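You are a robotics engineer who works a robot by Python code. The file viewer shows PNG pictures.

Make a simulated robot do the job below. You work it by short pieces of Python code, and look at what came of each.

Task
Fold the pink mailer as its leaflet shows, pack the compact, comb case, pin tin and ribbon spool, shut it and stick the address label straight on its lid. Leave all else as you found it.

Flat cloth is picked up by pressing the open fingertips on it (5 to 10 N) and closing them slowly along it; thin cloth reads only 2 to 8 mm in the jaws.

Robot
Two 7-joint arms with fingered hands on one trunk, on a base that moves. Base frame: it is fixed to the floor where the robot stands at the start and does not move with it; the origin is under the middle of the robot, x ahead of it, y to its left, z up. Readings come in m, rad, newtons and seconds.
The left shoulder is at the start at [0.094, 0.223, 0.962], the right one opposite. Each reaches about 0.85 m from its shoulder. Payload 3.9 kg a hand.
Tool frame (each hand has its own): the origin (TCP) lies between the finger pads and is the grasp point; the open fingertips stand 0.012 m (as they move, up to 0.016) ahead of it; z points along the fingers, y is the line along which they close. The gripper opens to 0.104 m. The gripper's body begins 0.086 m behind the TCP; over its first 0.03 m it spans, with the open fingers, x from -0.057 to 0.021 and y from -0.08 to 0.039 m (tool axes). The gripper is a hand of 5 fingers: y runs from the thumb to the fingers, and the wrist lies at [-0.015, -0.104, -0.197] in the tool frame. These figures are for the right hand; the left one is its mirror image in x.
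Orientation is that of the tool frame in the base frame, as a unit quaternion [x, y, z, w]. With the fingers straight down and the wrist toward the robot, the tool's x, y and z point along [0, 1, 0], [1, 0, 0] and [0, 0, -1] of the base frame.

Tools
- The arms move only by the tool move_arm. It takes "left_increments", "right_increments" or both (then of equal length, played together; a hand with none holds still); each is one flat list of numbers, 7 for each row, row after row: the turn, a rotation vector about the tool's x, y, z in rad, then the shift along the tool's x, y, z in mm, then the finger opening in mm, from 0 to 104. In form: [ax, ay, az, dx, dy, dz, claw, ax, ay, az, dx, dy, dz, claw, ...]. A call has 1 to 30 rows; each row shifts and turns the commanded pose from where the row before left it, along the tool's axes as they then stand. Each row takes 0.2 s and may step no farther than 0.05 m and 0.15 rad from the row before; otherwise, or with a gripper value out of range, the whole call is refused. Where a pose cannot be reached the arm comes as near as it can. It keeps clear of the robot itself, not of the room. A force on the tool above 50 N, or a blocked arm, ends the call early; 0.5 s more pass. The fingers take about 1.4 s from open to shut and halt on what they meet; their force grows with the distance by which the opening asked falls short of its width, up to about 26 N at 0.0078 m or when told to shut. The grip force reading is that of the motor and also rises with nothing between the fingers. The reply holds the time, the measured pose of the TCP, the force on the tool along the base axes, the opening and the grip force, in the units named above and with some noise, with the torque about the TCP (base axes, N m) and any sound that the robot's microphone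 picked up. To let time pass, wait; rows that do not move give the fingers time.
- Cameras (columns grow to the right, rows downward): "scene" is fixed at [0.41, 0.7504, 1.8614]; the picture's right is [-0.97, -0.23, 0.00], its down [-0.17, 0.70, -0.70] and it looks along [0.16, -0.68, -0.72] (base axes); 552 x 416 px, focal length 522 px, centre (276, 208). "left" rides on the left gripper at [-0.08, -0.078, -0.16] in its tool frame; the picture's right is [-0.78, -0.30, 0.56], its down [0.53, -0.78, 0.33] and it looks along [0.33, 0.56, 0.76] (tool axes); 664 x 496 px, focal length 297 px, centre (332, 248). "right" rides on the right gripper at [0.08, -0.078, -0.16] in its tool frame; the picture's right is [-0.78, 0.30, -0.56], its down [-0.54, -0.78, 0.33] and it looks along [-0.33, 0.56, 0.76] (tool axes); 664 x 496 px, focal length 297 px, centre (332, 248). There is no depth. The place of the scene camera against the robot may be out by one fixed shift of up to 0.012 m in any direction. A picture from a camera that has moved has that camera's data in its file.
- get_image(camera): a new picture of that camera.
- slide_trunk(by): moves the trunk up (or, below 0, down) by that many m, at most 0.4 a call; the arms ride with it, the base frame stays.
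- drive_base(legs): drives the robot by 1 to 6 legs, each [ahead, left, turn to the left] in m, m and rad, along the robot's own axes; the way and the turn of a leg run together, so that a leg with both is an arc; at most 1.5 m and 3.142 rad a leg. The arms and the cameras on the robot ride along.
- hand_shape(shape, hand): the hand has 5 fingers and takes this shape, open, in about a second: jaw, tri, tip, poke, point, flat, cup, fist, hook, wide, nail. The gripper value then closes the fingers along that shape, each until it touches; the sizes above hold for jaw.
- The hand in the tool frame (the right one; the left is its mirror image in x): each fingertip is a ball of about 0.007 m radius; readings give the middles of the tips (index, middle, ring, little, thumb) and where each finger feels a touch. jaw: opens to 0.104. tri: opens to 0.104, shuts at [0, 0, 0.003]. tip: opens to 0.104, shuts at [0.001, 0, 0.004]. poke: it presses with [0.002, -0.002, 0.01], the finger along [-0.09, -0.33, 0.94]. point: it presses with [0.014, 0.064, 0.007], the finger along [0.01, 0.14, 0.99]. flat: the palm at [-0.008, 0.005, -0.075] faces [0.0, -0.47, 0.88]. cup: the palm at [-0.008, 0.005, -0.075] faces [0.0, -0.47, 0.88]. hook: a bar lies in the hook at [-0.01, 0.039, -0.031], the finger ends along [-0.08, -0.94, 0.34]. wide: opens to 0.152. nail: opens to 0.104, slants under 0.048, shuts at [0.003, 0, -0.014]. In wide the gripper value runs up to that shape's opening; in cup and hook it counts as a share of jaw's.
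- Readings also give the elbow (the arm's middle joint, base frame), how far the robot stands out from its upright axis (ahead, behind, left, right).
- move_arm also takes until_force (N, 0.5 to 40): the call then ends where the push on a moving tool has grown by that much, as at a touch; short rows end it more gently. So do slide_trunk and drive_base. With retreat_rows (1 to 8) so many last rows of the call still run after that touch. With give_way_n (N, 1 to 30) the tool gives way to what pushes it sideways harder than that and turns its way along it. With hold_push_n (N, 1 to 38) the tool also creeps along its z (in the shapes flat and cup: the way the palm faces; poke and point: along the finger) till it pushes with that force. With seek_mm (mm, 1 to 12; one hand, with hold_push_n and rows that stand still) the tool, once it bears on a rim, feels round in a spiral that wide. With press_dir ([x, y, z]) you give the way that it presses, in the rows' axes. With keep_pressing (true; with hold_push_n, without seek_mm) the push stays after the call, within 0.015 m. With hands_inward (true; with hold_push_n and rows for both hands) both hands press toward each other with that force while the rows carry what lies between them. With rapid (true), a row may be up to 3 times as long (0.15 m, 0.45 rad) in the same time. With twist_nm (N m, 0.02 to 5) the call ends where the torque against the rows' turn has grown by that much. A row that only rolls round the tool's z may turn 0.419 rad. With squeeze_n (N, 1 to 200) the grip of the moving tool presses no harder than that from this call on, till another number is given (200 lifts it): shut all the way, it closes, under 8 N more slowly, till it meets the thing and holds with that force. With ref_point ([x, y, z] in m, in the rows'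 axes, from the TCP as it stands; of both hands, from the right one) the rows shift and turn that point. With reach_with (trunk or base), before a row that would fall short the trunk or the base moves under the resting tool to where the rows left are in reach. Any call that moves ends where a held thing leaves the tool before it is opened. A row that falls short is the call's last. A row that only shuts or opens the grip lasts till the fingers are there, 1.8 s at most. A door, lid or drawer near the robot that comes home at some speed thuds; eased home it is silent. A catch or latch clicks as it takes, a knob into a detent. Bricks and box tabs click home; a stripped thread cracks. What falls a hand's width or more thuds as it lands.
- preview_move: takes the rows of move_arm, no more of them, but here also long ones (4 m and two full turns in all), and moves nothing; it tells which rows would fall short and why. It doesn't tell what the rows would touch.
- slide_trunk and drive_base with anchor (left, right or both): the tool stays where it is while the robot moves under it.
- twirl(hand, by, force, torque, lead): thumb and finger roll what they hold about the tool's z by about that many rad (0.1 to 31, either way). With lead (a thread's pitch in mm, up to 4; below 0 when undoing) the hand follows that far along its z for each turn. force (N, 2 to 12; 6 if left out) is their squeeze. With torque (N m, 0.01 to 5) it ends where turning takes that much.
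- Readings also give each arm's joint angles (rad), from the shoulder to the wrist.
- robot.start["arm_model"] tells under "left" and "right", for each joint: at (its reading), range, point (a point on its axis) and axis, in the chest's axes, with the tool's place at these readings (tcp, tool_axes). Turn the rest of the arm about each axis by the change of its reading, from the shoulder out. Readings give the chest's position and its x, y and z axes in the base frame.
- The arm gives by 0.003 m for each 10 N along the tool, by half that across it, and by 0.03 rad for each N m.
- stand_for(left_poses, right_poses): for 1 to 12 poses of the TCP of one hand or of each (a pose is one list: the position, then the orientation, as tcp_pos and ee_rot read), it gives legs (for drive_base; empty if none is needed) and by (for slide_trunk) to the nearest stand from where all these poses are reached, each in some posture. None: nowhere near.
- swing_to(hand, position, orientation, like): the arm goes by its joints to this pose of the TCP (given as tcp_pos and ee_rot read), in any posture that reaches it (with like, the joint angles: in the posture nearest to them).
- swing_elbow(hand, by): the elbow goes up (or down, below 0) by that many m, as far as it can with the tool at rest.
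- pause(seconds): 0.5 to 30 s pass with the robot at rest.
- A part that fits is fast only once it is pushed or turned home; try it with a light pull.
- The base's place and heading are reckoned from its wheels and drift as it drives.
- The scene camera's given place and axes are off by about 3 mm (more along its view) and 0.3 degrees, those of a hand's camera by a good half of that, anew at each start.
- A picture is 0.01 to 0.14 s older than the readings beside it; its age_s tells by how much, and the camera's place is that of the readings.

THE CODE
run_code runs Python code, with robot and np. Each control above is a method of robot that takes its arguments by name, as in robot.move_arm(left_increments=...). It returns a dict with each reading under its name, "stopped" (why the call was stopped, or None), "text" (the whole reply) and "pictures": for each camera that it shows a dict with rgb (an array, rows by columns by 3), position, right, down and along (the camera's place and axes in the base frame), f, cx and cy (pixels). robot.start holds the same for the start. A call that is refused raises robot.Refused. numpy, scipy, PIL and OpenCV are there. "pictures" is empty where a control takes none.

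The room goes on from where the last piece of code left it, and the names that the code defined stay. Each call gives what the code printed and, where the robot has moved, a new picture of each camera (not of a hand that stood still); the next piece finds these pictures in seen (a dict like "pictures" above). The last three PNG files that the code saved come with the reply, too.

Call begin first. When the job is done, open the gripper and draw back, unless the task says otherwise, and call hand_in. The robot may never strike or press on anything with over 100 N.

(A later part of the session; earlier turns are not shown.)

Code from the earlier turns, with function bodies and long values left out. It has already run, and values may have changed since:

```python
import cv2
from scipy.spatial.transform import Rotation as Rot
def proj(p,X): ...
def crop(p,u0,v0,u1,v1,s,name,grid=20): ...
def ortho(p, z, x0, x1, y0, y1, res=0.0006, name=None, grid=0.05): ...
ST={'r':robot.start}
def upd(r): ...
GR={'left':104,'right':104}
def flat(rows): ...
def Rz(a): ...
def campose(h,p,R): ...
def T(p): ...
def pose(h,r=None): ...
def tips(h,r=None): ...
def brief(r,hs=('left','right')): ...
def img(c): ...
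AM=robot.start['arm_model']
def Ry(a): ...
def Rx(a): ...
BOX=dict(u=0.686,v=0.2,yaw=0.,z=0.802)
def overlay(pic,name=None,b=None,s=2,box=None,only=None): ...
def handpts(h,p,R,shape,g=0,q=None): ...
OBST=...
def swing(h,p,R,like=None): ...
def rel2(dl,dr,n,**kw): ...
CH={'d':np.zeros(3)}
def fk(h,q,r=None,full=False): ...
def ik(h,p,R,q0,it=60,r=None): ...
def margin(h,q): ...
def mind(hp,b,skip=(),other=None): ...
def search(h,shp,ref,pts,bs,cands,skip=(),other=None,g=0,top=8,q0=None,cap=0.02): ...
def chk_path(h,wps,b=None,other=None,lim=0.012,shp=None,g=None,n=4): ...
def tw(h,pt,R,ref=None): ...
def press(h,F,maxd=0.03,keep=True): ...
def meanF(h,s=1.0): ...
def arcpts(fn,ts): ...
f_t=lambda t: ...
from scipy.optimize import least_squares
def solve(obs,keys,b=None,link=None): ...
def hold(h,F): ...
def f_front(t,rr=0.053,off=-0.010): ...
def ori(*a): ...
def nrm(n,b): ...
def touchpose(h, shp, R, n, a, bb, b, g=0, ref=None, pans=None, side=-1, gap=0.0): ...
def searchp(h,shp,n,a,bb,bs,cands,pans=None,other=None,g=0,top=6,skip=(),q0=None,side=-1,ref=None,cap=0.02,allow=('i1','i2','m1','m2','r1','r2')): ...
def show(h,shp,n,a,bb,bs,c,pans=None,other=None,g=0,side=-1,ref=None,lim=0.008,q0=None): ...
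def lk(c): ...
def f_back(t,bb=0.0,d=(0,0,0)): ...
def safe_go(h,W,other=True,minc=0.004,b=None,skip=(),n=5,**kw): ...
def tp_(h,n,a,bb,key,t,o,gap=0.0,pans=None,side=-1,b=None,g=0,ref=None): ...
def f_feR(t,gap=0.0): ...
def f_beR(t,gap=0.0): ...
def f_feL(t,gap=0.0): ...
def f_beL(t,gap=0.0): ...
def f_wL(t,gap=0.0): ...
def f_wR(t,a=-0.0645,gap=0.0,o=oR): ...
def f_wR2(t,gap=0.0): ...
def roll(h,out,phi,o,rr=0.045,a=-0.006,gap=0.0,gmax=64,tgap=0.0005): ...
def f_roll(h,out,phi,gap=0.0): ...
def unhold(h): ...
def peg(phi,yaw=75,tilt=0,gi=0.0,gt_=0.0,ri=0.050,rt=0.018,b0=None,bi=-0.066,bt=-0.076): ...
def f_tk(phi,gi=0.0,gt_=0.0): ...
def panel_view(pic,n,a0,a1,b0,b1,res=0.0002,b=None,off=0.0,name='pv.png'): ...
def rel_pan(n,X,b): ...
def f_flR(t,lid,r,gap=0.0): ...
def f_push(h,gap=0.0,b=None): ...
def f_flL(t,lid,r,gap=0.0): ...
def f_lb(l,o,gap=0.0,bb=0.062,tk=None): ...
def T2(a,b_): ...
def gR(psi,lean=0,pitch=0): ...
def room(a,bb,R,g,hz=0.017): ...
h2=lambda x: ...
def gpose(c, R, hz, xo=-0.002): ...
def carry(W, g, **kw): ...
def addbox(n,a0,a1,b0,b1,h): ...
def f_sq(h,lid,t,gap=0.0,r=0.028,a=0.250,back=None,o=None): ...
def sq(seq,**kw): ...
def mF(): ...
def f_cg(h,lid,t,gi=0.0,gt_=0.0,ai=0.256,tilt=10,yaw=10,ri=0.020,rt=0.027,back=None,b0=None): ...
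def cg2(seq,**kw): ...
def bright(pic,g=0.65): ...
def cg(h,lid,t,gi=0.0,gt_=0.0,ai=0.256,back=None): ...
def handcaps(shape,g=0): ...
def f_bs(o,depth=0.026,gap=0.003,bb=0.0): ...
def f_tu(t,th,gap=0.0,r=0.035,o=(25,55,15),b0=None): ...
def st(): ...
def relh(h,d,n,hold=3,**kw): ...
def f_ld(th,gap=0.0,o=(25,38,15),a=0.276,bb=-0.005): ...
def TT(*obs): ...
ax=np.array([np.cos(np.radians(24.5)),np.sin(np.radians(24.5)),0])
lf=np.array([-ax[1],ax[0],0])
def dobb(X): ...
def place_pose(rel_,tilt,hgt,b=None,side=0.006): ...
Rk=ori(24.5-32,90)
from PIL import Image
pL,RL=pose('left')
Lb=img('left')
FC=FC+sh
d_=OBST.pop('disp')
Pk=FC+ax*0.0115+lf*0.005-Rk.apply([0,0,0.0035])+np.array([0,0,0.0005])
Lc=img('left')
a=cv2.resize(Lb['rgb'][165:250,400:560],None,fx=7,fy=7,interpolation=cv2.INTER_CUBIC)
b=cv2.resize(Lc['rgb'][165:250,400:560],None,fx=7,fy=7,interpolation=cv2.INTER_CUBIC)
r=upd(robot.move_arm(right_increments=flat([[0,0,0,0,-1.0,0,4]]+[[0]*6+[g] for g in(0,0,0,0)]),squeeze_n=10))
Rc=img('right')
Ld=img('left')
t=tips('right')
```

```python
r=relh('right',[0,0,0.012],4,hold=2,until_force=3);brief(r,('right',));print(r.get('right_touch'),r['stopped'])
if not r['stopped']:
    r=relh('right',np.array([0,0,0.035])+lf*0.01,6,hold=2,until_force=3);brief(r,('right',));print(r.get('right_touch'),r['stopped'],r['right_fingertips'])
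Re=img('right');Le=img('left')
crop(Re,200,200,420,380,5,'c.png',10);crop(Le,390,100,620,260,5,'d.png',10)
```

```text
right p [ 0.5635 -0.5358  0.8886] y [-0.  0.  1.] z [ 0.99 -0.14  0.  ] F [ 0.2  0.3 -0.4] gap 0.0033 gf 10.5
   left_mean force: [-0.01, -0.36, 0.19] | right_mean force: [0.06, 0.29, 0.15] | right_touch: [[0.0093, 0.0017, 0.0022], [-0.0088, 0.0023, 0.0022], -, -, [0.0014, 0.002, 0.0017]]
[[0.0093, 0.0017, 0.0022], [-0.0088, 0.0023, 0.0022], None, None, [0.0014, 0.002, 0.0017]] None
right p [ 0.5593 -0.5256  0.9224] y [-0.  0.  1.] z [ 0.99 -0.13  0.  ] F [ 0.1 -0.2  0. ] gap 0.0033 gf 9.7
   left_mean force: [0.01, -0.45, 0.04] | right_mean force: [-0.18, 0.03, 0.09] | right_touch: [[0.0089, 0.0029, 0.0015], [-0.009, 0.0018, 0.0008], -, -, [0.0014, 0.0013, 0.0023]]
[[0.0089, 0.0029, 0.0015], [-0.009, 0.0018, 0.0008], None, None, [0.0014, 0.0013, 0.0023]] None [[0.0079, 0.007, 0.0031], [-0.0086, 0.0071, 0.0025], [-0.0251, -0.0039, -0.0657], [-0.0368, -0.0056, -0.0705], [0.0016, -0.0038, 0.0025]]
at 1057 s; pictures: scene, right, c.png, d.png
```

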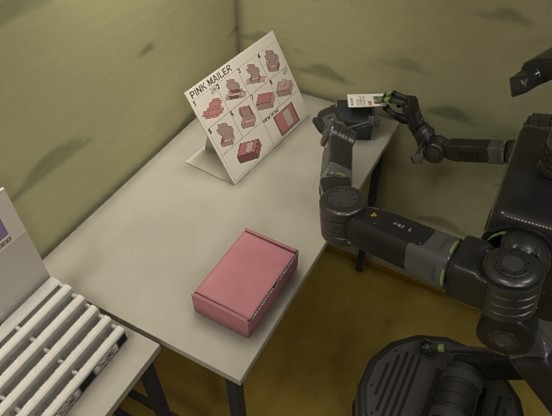

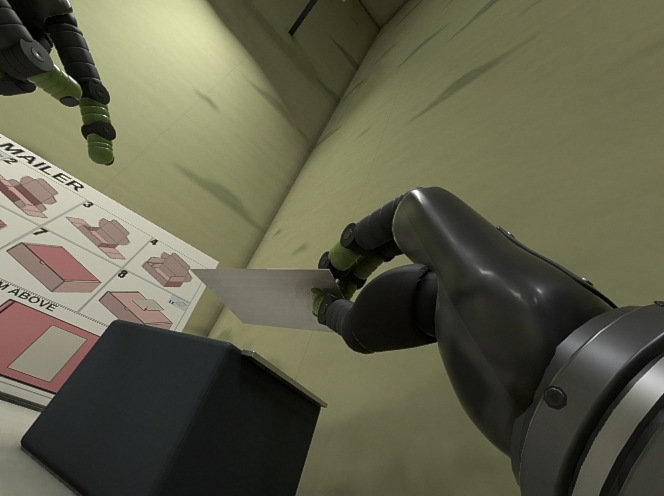

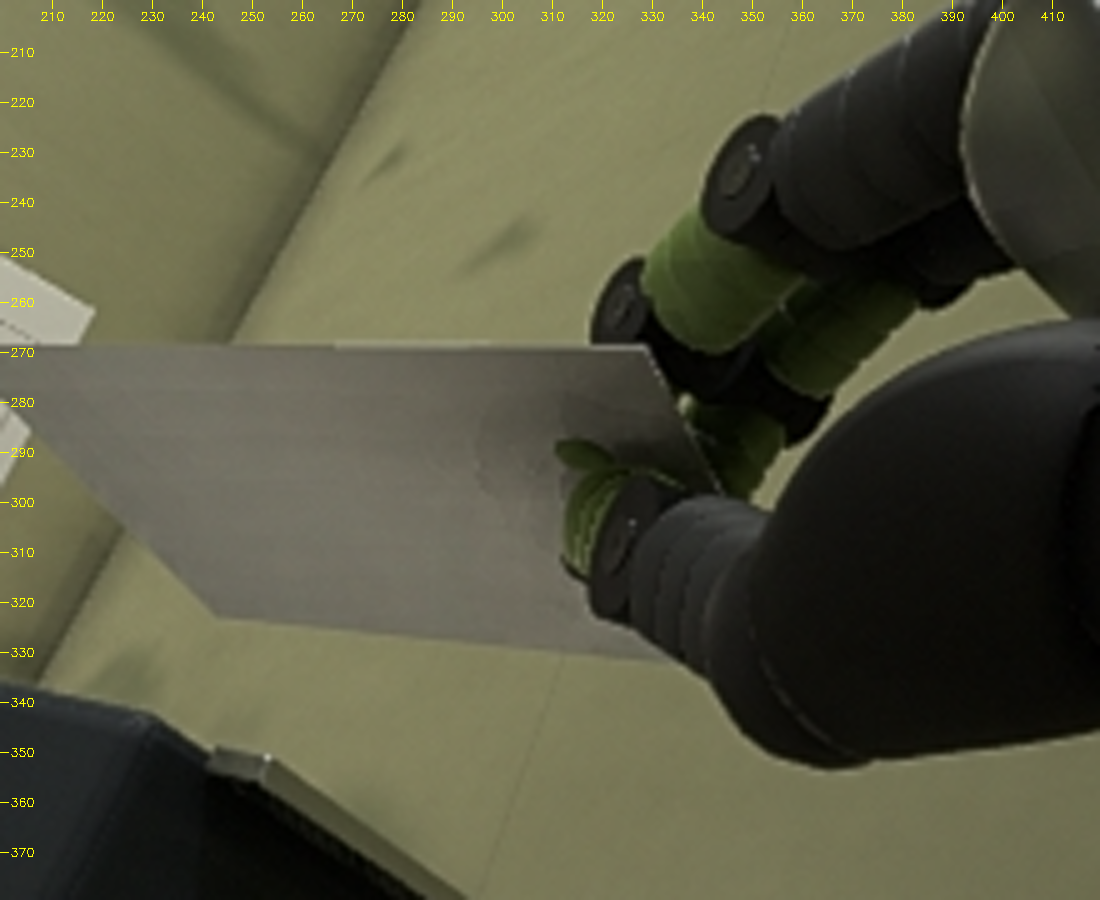

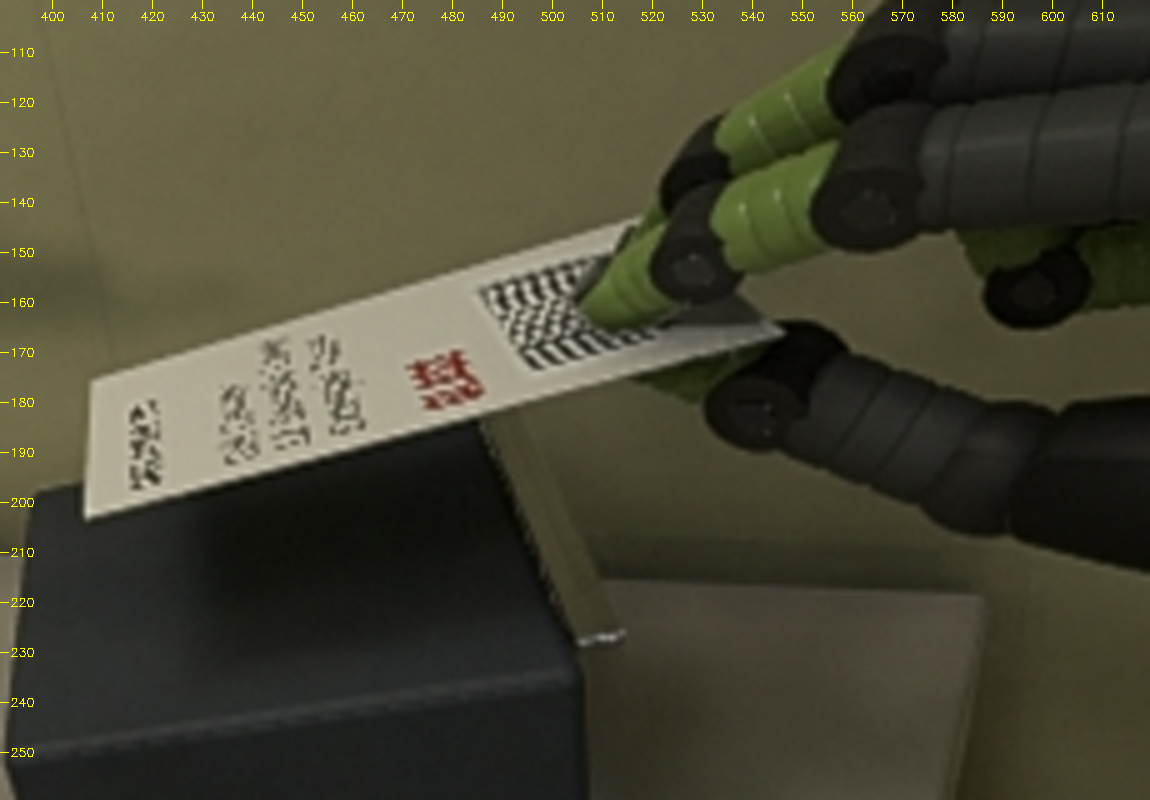

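```python
LW,LH=0.0757,0.113
LC={'FL':np.array([0,LW/2,0]),'FR':np.array([0,-LW/2,0]),'BL':np.array([LH,LW/2,0]),'BR':np.array([LH,-LW/2,0])}
def labfit(obs,x0=None):
    # obs: (pic, handpose, corner, u, v); label pose in tool frame
    R0=Rk.inv()*Rz(24.5);p0=Rk.inv().apply(FC-Pk)
    def f(x):
        Rl=R0*Rot.from_rotvec(x[3:]/100);pl=p0+x[:3]/1000
        return np.concatenate([proj(pic,hp[0]+hp[1].apply(pl+Rl.apply(LC[k])))-[u,v] for pic,hp,k,u,v in obs])
    s=least_squares(f,np.zeros(6));x=s.x
    print('res',s.fun.round(1),'dp mm',x[:3].round(1),'drot deg (label axes)',np.degrees(x[3:]/100).round(1))
    return p0+x[:3]/1000,R0*Rot.from_rotvec(x[3:]/100)
hpE=pose('right')
crop(Re,180,255,260,335,10,'c.png',10)
obsE=[(Re,hpE,'BL',190.5,269),(Re,hpE,'BR',243,323),(Re,hpE,'FL',329,269),(Le,hpE,'BL',406.5,203.3),(Le,hpE,'BR',407.7,175.7),(Le,hpE,'FL',546.5,166.5)]
LP,LR=labfit(obsE);print(LP,LR.as_matrix().round(3))
for k in LC: print(k,(LP+LR.apply(LC[k])).round(4),(hpE[0]+hpE[1].apply(LP+LR.apply(LC[k]))).round(4))
```

```text
res [-2.1  0.2 -1.1  0.5 -2.4  1.3  1.3 -2.4  1.4 -1.7  1.4 -2.6] dp mm [-2.1  5.5 -0.3] drot deg (label axes) [4.6 3.  1.1]
[-0.0124  0.005  -0.0039] [[ 0.548  0.836 -0.04 ]
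 [-0.051  0.081  0.995]
 [ 0.835 -0.543  0.087]]
FL [ 0.0192  0.0081 -0.0245] [ 0.5376 -0.5033  0.9304]
FR [-0.044   0.0019  0.0166] [ 0.5699 -0.5715  0.9244]
BL [0.0811 0.0023 0.0699] [ 0.6394 -0.4546  0.9247]
BR [ 0.0179 -0.0039  0.111 ] [ 0.6717 -0.5227  0.9186]
at 1057 s; pictures: c.png
```

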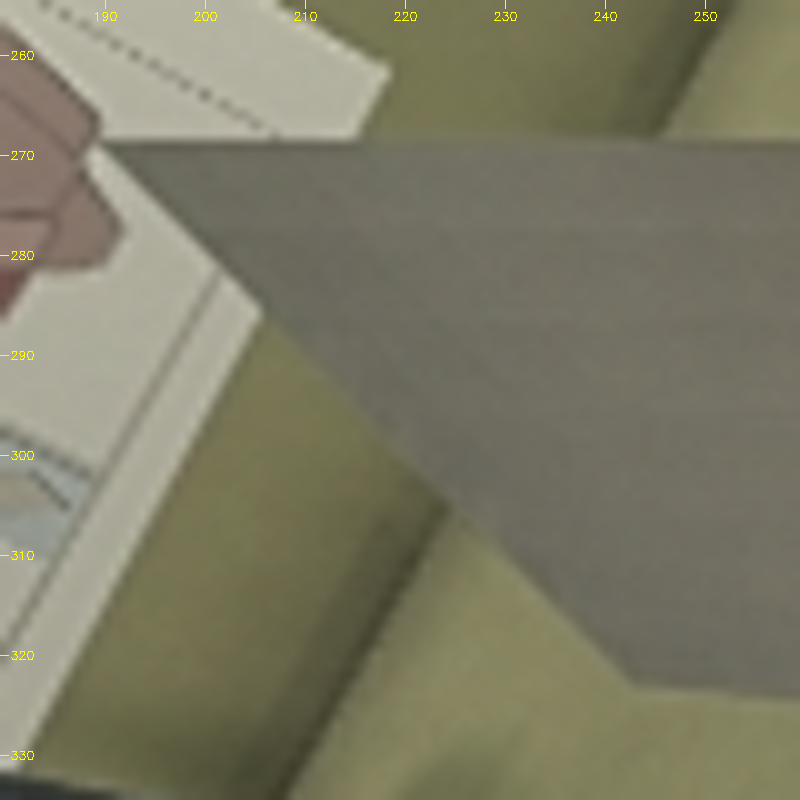

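```python
OBST['disp']=d_
r=safe_go('left',[(np.array([0.60,-0.1,1.02]),RL),(np.array([0.60,0.14,1.04]),RL)],minc=0.02,step=0.03)
def lay(tilt,b=None,dz=0.0,roll=0,zl=0.871):
    # hand pose so that the far edge of the label rests at its final place
    b=b or BOX
    Rl=Rz(b['yaw'])*Ry(tilt)*Rx(roll)
    far=np.array([b['u'],b['v'],zl+dz])+Rz(b['yaw']).apply([LH/2,-0.020,0])
    pl=far-Rl.apply([LH,0,0]);R=Rl*LR.inv()
    return pl-R.apply(LP),R
q0=np.array(ST['r']['right_joint angles']);base0=T(np.r_[ST['r']['robot x, y, heading'][:2],0]);print(base0)
for tilt in (13,15,17,19,21):
    p_,R_=lay(tilt);print(tilt,p_.round(4),mind(handpts('right',p_,R_,'tri',0),BOX),mind(handpts('right',p_,R_,'tri',14),BOX))
p_,R_=lay(18)
for su in (0.08,0.03,-0.02):
  for sv in (0.2,0.3,0.35,0.4,0.45):
    CH['d']=np.array([su,sv,0])-base0
    q,e=ik('right',p_,R_,[0.1,0.6,-0.3,1.8,1.0,1.2,-0.5],it=150)
    print(su,sv,round(e,4),q.round(2),round(margin('right',q),2),fk('right',q,full=True)[2][3].round(2))
CH['d']=np.zeros(3)
```

```text
left p [0.5987 0.1425 1.0366] y [ 0.83 -0.55  0.1 ] z [-0.01 -0.2  -0.98] F [-0.1 -0.8  0. ] gap 0.0 gf 0.1
   right_touch: [[0.0088, 0.0018, 0.0018], [-0.0092, 0.0015, 0.002], -, -, [0.0002, 0.0021, 0.0025]]
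[ 0.0838 -0.0194  0.    ]
13 [0.5804 0.1876 0.8891] (np.float64(-0.008481930573194773), 'front/t1') (np.float64(-0.009515854783084829), 'front/t1')
15 [0.5811 0.1876 0.8926] (np.float64(-0.005654502308717289), 'front/t1') (np.float64(-0.009674560839281506), 'front/t1')
17 [0.5819 0.1876 0.8961] (np.float64(-0.001505714733152053), 'front/t1') (np.float64(-0.006281128624584397), 'front/t1')
19 [0.5828 0.1876 0.8996] (np.float64(0.002573510405689535), 'front/t0') (np.float64(-0.0017049214743812633), 'front/t1')
21 [0.5839 0.1876 0.903 ] (np.float64(0.005787219386853212), 'front/t0') (np.float64(0.0029544715751659237), 'front/t1')
0.08 0.2 0.0 [ 0.13 -0.33 -0.59  1.35  0.84  1.1  -1.59] 0.07 [0.14 0.09 0.85]
0.08 0.3 0.0004 [ 0.05 -0.13 -0.5   1.61  0.95  0.95 -1.58] 0.27 [0.12 0.13 0.83]
0.08 0.35 0.0001 [ 0.02 -0.04 -0.44  1.69  1.02  0.89 -1.56] 0.37 [0.11 0.15 0.82]
0.08 0.4 0.0 [ 0.    0.06 -0.37  1.75  1.09  0.85 -1.53] 0.46 [0.1  0.16 0.82]
0.08 0.45 0.0 [-0.02  0.17 -0.31  1.79  1.16  0.81 -1.48] 0.57 [0.1  0.18 0.83]
0.03 0.2 0.0 [ 0.28 -0.35 -0.53  1.18  0.87  1.1  -1.54] 0.05 [0.14 0.1  0.86]
0.03 0.3 0.0004 [ 0.19 -0.16 -0.46  1.45  0.98  0.94 -1.54] 0.25 [0.11 0.14 0.83]
0.03 0.35 0.0001 [ 0.17 -0.06 -0.41  1.54  1.04  0.88 -1.53] 0.34 [0.11 0.15 0.83]
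0.03 0.4 0.0 [ 0.14  0.04 -0.35  1.6   1.1   0.83 -1.5 ] 0.44 [0.1  0.17 0.83]
0.03 0.45 0.0 [ 0.13  0.14 -0.3   1.63  1.16  0.79 -1.45] 0.54 [0.09 0.19 0.83]
-0.02 0.2 0.0002 [ 0.46 -0.37 -0.48  0.96  0.9   1.13 -1.47] 0.03 [0.14 0.1  0.88]
-0.02 0.3 0.0003 [ 0.35 -0.17 -0.43  1.26  0.99  0.96 -1.48] 0.23 [0.11 0.14 0.85]
-0.02 0.35 0.0001 [ 0.32 -0.08 -0.39  1.35  1.04  0.89 -1.47] 0.32 [0.1  0.16 0.84]
-0.02 0.4 0.0 [ 0.29  0.02 -0.34  1.42  1.1   0.83 -1.44] 0.42 [0.1  0.18 0.84]
-0.02 0.45 0.0 [ 0.28  0.11 -0.3   1.45  1.15  0.79 -1.4 ] 0.52 [0.09 0.19 0.84]
at 1061 s; pictures: scene, right, left
```

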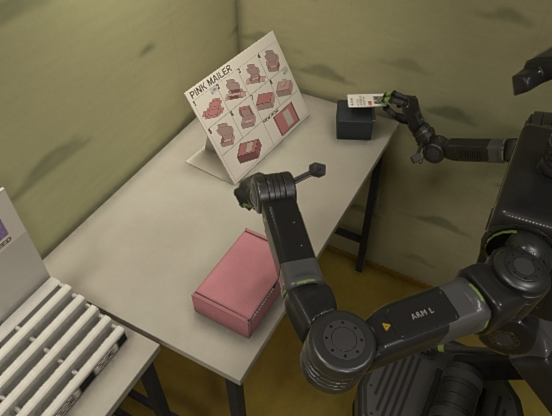

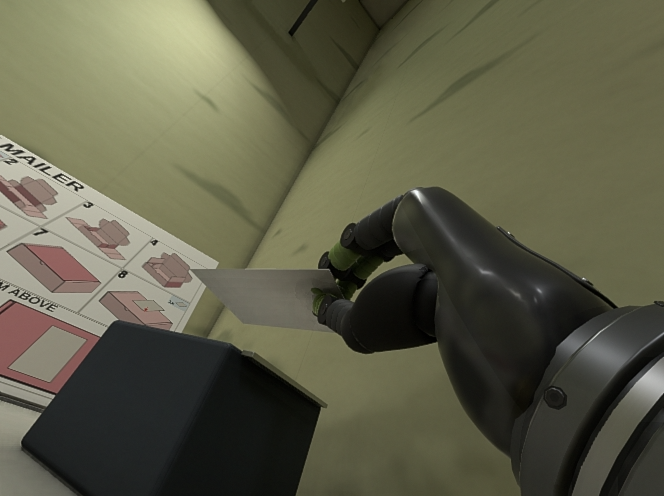

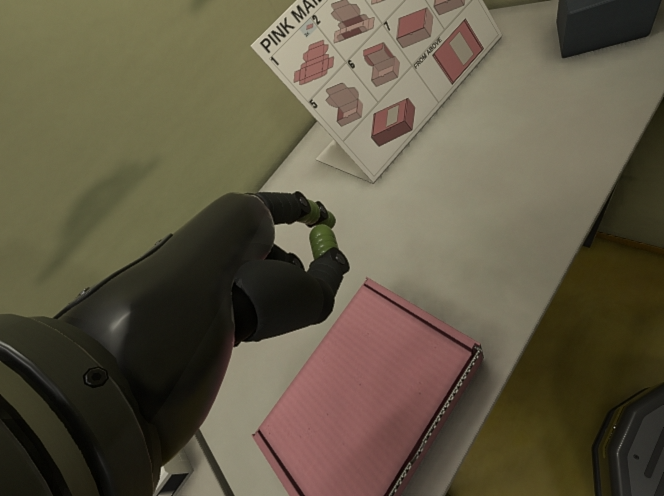

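```python
r=carry([(np.array([0.56,-0.50,0.95]),Rk),(np.array([0.58,-0.32,0.96]),Rk)],0,step=0.015);print(r['right_touch'],r['right_joint angles'],r['stopped'])
if not r['stopped']:
    r=upd(robot.drive_base(legs=[[-0.02,0.22,0]]));brief(r);print(r['stopped'],r['robot x, y, heading'],r['stands out'],r.get('right_touch'))
```

```text
worst (np.float64(0.0335527494536584), 'disp/t2')
right p [ 0.5801 -0.3225  0.9613] y [-0.  0.  1.] z [ 0.99 -0.13  0.  ] F [-0.1 -0.8 -0.3] gap 0.0022 gf 10.1
   right_touch: [[0.0081, 0.0022, 0.0029], [-0.0078, 0.0014, 0.003], -, -, [0.0005, 0.0016, 0.0024]]
[[0.0081, 0.0022, 0.0029], [-0.0078, 0.0014, 0.003], None, None, [0.0005, 0.0016, 0.0024]] [-0.061, 0.504, -0.195, 1.894, 1.018, 0.703, -0.717] None
left p [0.581  0.3594 1.0365] y [ 0.83 -0.55  0.1 ] z [-0.01 -0.2  -0.98] F [-0.2 -0.4  0. ] gap 0.0 gf 0.1
right p [ 0.5615 -0.1058  0.9621] y [-0.  0.  1.] z [ 0.99 -0.12  0.  ] F [-0.3 -0.6  0.6] gap 0.0028 gf 10.1
   right_touch: [[0.0079, 0.0021, 0.0026], [-0.0086, 0.0008, 0.0023], -, -, [-0.0007, 0.0008, 0.0023]]
None [0.107, 0.1746, -0.257] [0.573, 0.389, 0.554, 0.45] [[0.0079, 0.0021, 0.0026], [-0.0086, 0.0008, 0.0023], None, None, [-0.0007, 0.0008, 0.0023]]
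at 1068 s; pictures: scene, right, left
```

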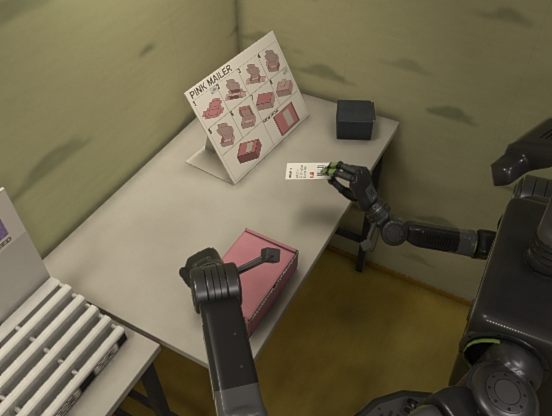

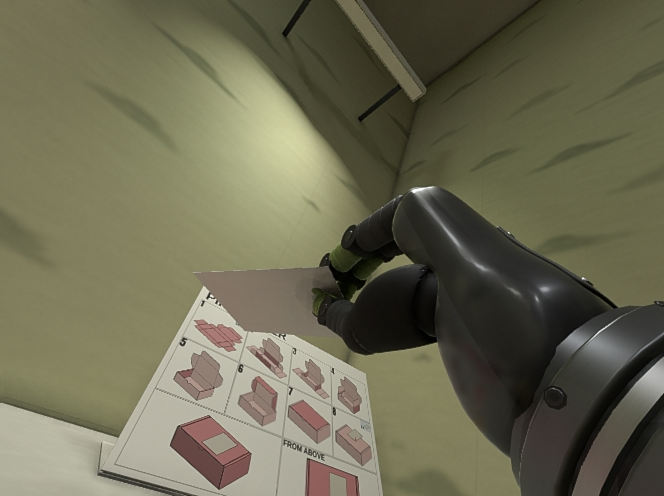

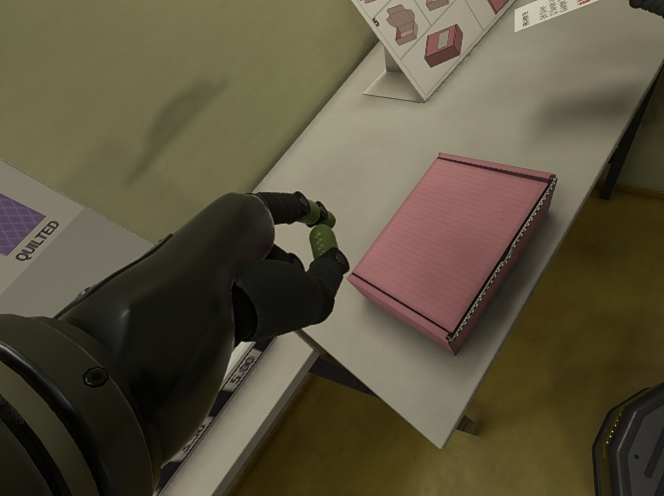

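```python
qL=np.array(ST['r']['left_joint angles']);print(qL);pL1,RL1=pose('left')
rng_=np.random.default_rng(0);best=[]
Tg=np.array([[0.05,0.75,0.1],[0.35,0.7,0.1],[-0.2,0.7,0.1],[0.1,0.95,0.3]])
rg=np.array(AM['left']['range'])
for i in range(6000):
    q=qL+rng_.normal(size=7)*np.array([.15,.15,.15,.2,.9,.7,1.0])
    if (q<rg[:,0]+.15).any() or (q>rg[:,1]-.15).any(): continue
    p_,R_=fk('left',q)
    if p_[2]<1.02: continue
    c=campose('left',p_,R_)
    if ((Tg-c['position'])@c['along']<0.2).any(): continue
    uv=proj(c,Tg)
    ok=(uv[:,0]>10)&(uv[:,0]<654)&(uv[:,1]>10)&(uv[:,1]<486)&((uv[:,0]>360)|(uv[:,1]<180))
    if ok.all(): best.append(((RL1.inv()*R_).magnitude(),q.round(2),p_.round(3),uv.round(0).tolist(),mind(handpts('left',p_,R_,'point',0,q),BOX)))
best.sort(key=lambda x:x[0])
for b_ in best[:6]: print(b_)
```

```text
[ 1.763  0.977 -1.506  1.808  1.63  -0.956  0.325]
(0.5761986664815206, array([ 2.04,  1.02, -1.55,  1.48,  1.86, -1.71,  0.27]), array([0.516, 0.521, 1.115]), [[455.0, 403.0], [401.0, 333.0], [524.0, 450.0], [406.0, 462.0]], (np.float64(0.2661693329855328), 'rack/i2'))
(0.6343073216205611, array([ 1.78,  1.17, -1.36,  1.83,  1.9 , -1.76,  0.2 ]), array([0.428, 0.502, 1.05 ]), [[443.0, 359.0], [373.0, 309.0], [517.0, 381.0], [411.0, 433.0]], (np.float64(0.21255773353651927), 'outL/i2'))
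(0.6498835858803286, array([ 1.96,  0.98, -1.43,  1.74,  1.71, -1.81,  0.4 ]), array([0.485, 0.483, 1.097]), [[500.0, 361.0], [435.0, 298.0], [580.0, 403.0], [451.0, 421.0]], (np.float64(0.22828731859862694), 'outL/i2'))
(0.6936437918035264, array([ 2.01,  0.71, -1.48,  1.63,  1.84, -1.81,  0.55]), array([0.486, 0.382, 1.115]), [[463.0, 359.0], [403.0, 305.0], [533.0, 391.0], [421.0, 420.0]], (np.float64(0.2031935390281224), 'outL/i2'))
(0.7035969490686133, array([ 1.73,  1.17, -1.24,  1.86,  2.  , -1.79, -0.13]), array([0.412, 0.494, 1.067]), [[490.0, 362.0], [401.0, 338.0], [573.0, 356.0], [492.0, 453.0]], (np.float64(0.23246390546811543), 'outL/i2'))
(0.729212510714742, array([ 1.94,  0.92, -1.64,  1.41,  1.87, -1.76, -0.16]), array([0.515, 0.526, 1.05 ]), [[484.0, 327.0], [407.0, 289.0], [562.0, 338.0], [467.0, 404.0]], (np.float64(0.20816735575457798), 'outL/i2'))
at 1068 s; pictures: none, as the robot has not moved
```

```python
p_,R_=fk('left',best[2][1])
r=safe_go('left',[(p_,R_)],minc=0.03,step=0.04,rstep=0.14)
Lf=img('left');im=bright(Lf)['rgb'].copy() if isinstance(bright(Lf),dict) else bright(Lf).copy()
im=cv2.resize(im,None,fx=2,fy=2)
for cu,cv_,col in((0.06,0.195,(0,255,0)),(0.05,0.37,(0,255,255))):
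    a=np.linspace(0,6.3,80);X=np.c_[cu+0.39*np.cos(a),cv_+0.39*np.sin(a),0*a];X=X[(X-Lf['position'])@Lf['along']>0.1]
    for uv in proj(Lf,X): cv2.circle(im,tuple(int(x) for x in uv*2),2,col,-1)
Image.fromarray(im).save('c.png')
```

```text
left p [0.4856 0.4843 1.0984] y [ 0.83 -0.31 -0.46] z [-0.41  0.22 -0.89] F [ 0.  -0.5  0. ] gap 0.0 gf 0.1
   right_touch: [[0.0086, 0.0016, 0.0032], [-0.0084, 0.0009, 0.0015], -, -, [-0.0001, 0.0008, 0.0024]]
at 1070 s; pictures: scene, right, left, c.png
```

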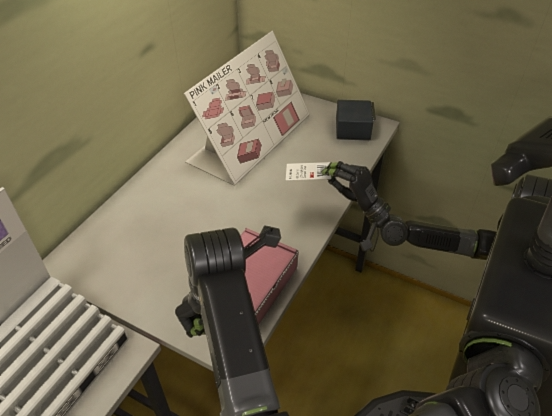

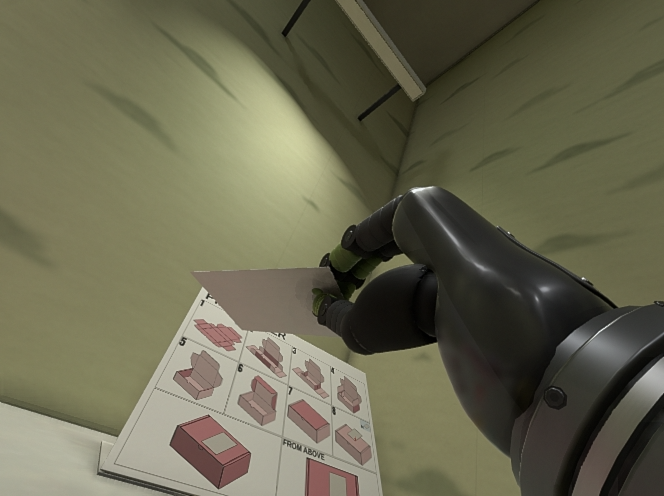

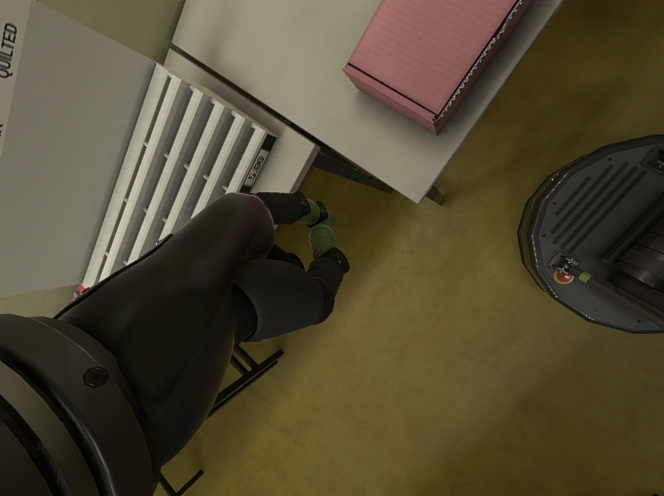

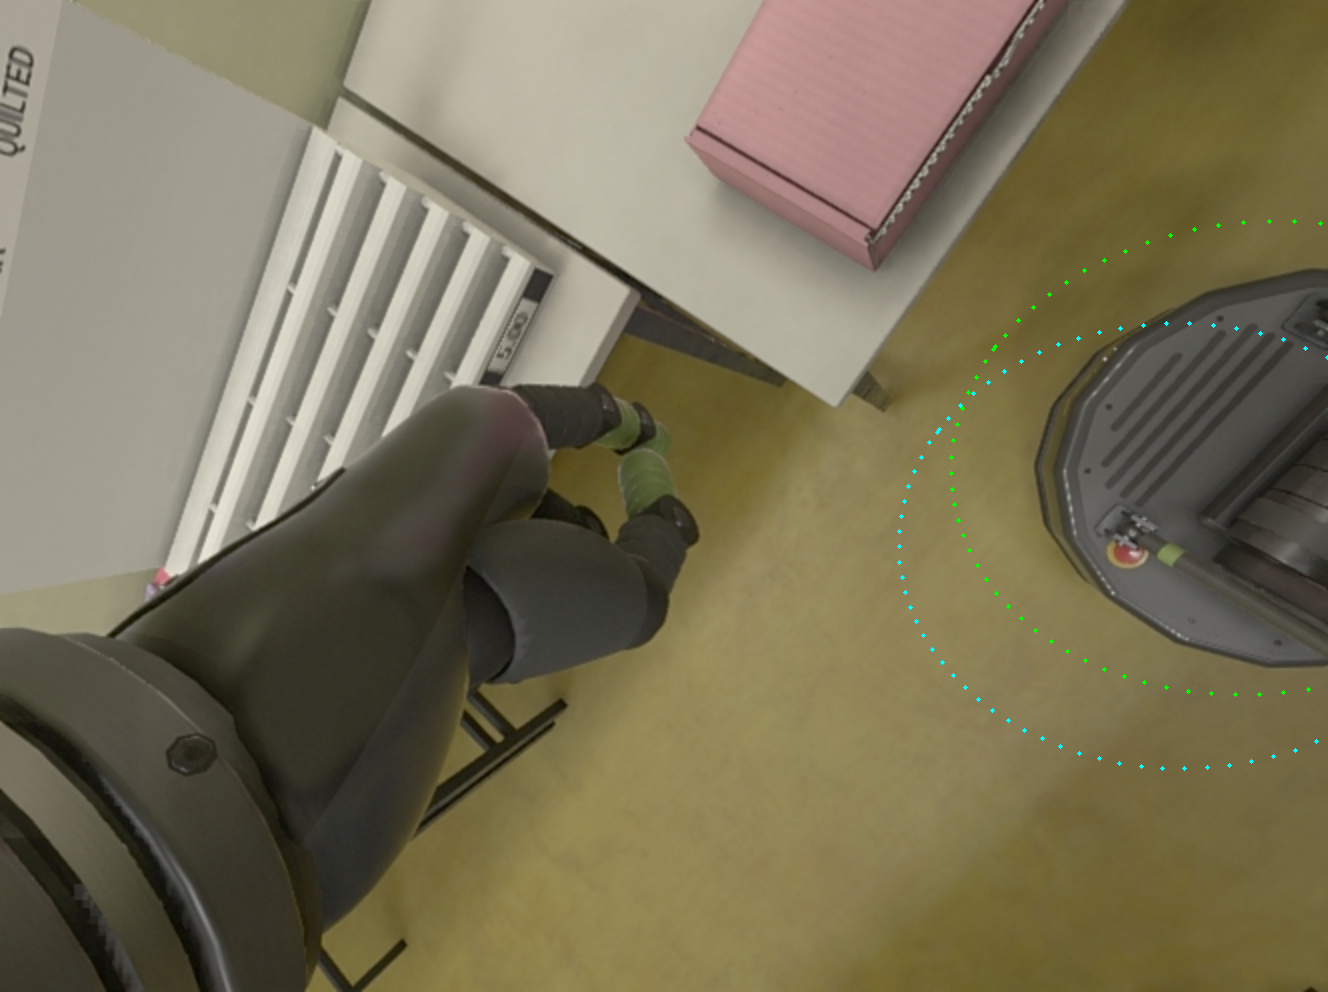

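```python
r=upd(robot.drive_base(legs=[[-0.01,0.16,0]]));brief(r);print(r['stopped'],r['robot x, y, heading'],T(np.r_[r['robot x, y, heading'][:2],0]))
r=safe_go('left',[(np.array([0.62,0.36,1.04]),RL1),(np.array([0.70,0.29,0.98]),RL1)],minc=0.03,step=0.04,rstep=0.14,hold=1);print(r['left_joint angles'])
Lg=img('left');Rg=img('right');overlay(Lg,'c.png',only=['lid','ridL','ridR','front'])
```

```text
left p [0.4744 0.6399 1.0991] y [ 0.83 -0.31 -0.46] z [-0.41  0.22 -0.89] F [-0.9 -0.3  0.4] gap 0.0 gf 0.1
right p [0.5525 0.0499 0.9623] y [-0.  0.  1.] z [ 0.99 -0.12  0.  ] F [-0.6  1.   0.2] gap 0.0025 gf 9.9
   right_touch: [[0.0077, 0.002, 0.0033], [-0.008, 0.0011, 0.0018], -, -, [0.0005, 0.0009, 0.0016]]
None [0.1396, 0.327, -0.252] [0.0539 0.3514 0.    ]
left p [0.7038 0.2886 0.9793] y [ 0.83 -0.55  0.1 ] z [-0.01 -0.19 -0.98] F [-0.1 -0.2 -0.1] gap 0.0 gf 0.1
   right_touch: [[0.0091, 0.0023, 0.0031], [-0.0079, 0.001, 0.0024], -, -, [-0.0001, 0.0007, 0.0042]]
[1.628, 0.178, -1.496, 1.014, 1.473, -0.867, 0.323]
at 1076 s; pictures: scene, right, left, c.png
```

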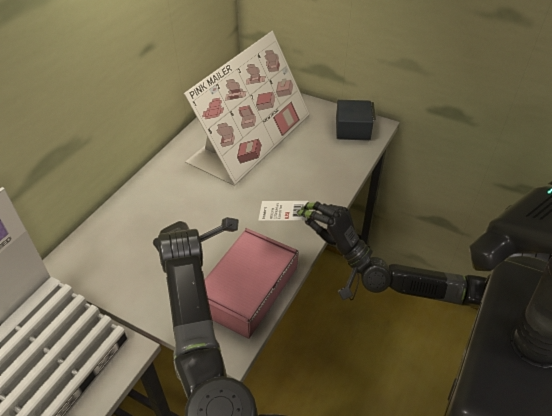

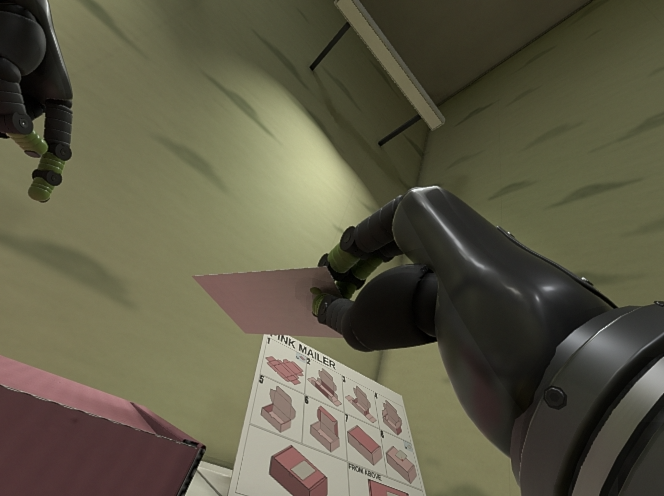

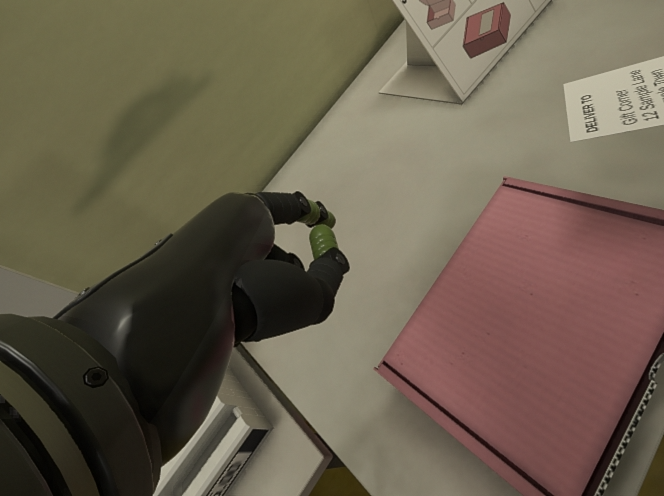

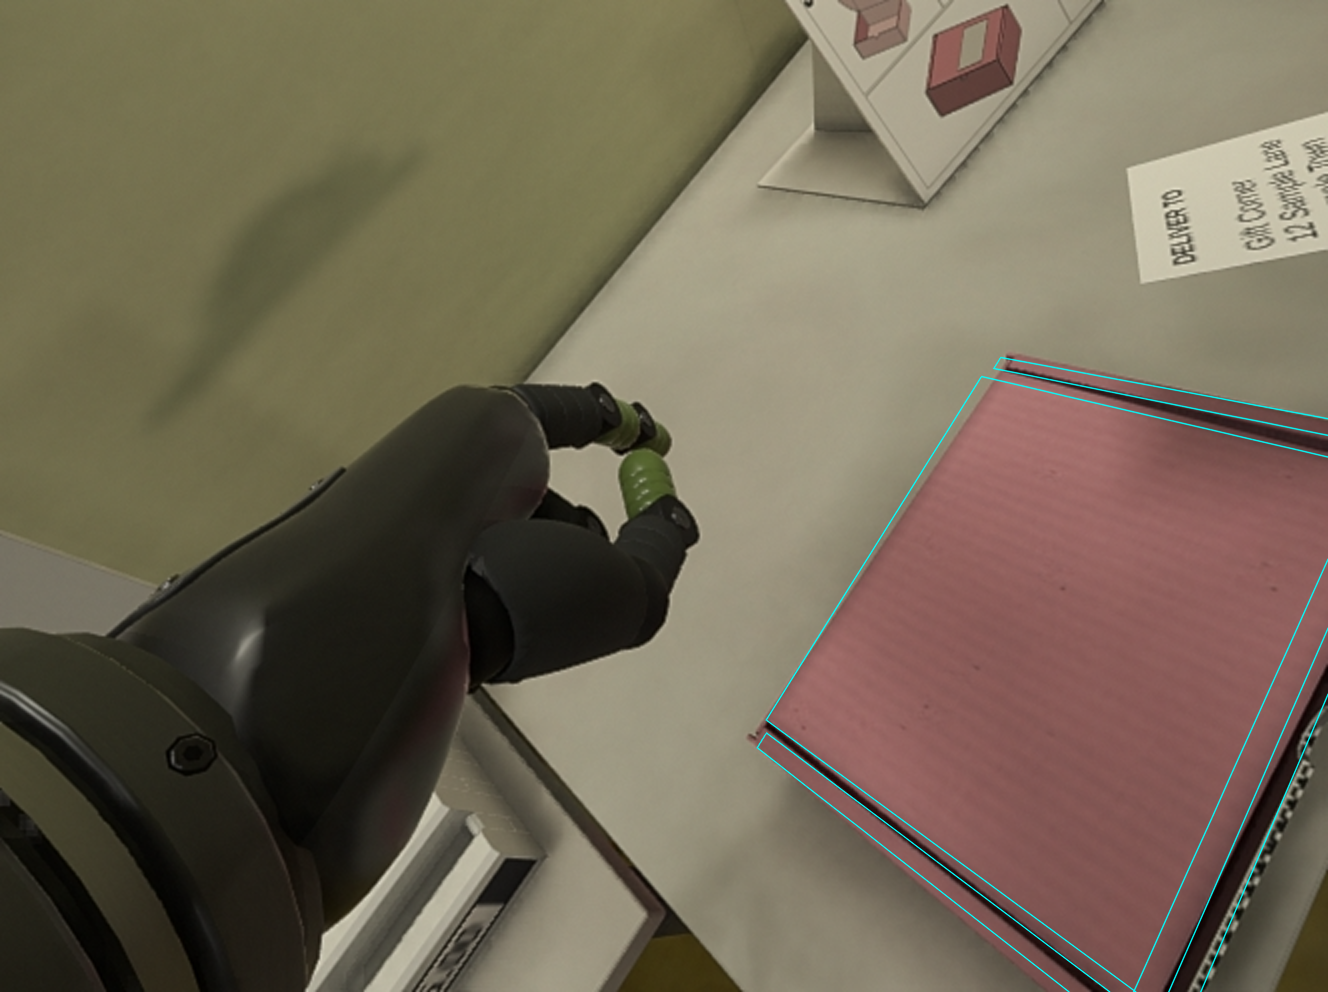

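```python
r=safe_go('left',[(np.array([0.635,0.265,0.99]),RL1)],minc=0.03,step=0.04,rstep=0.14,hold=1)
Lh=img('left');Rh=img('right');hpH=pose('right')
Image.fromarray(Lh['rgb']).resize((1328,992),Image.LANCZOS).save('l.png')
ortho(Lh,0.873,0.53,0.72,0.06,0.34,0.00025,'o.png',0.02)
crop(Rh,180,250,340,345,7,'c.png',10)
```

```text
left p [0.6325 0.2645 0.9904] y [ 0.83 -0.55  0.1 ] z [-0.02 -0.21 -0.98] F [ 0.5 -0.2 -0.3] gap 0.0 gf 0.0
   right_touch: [[0.0085, 0.002, 0.0036], [-0.0082, 0.0016, 0.0018], -, -, [-0.0002, 0.0007, 0.003]]
at 1077 s; pictures: scene, right, left, l.png, o.png, c.png
```

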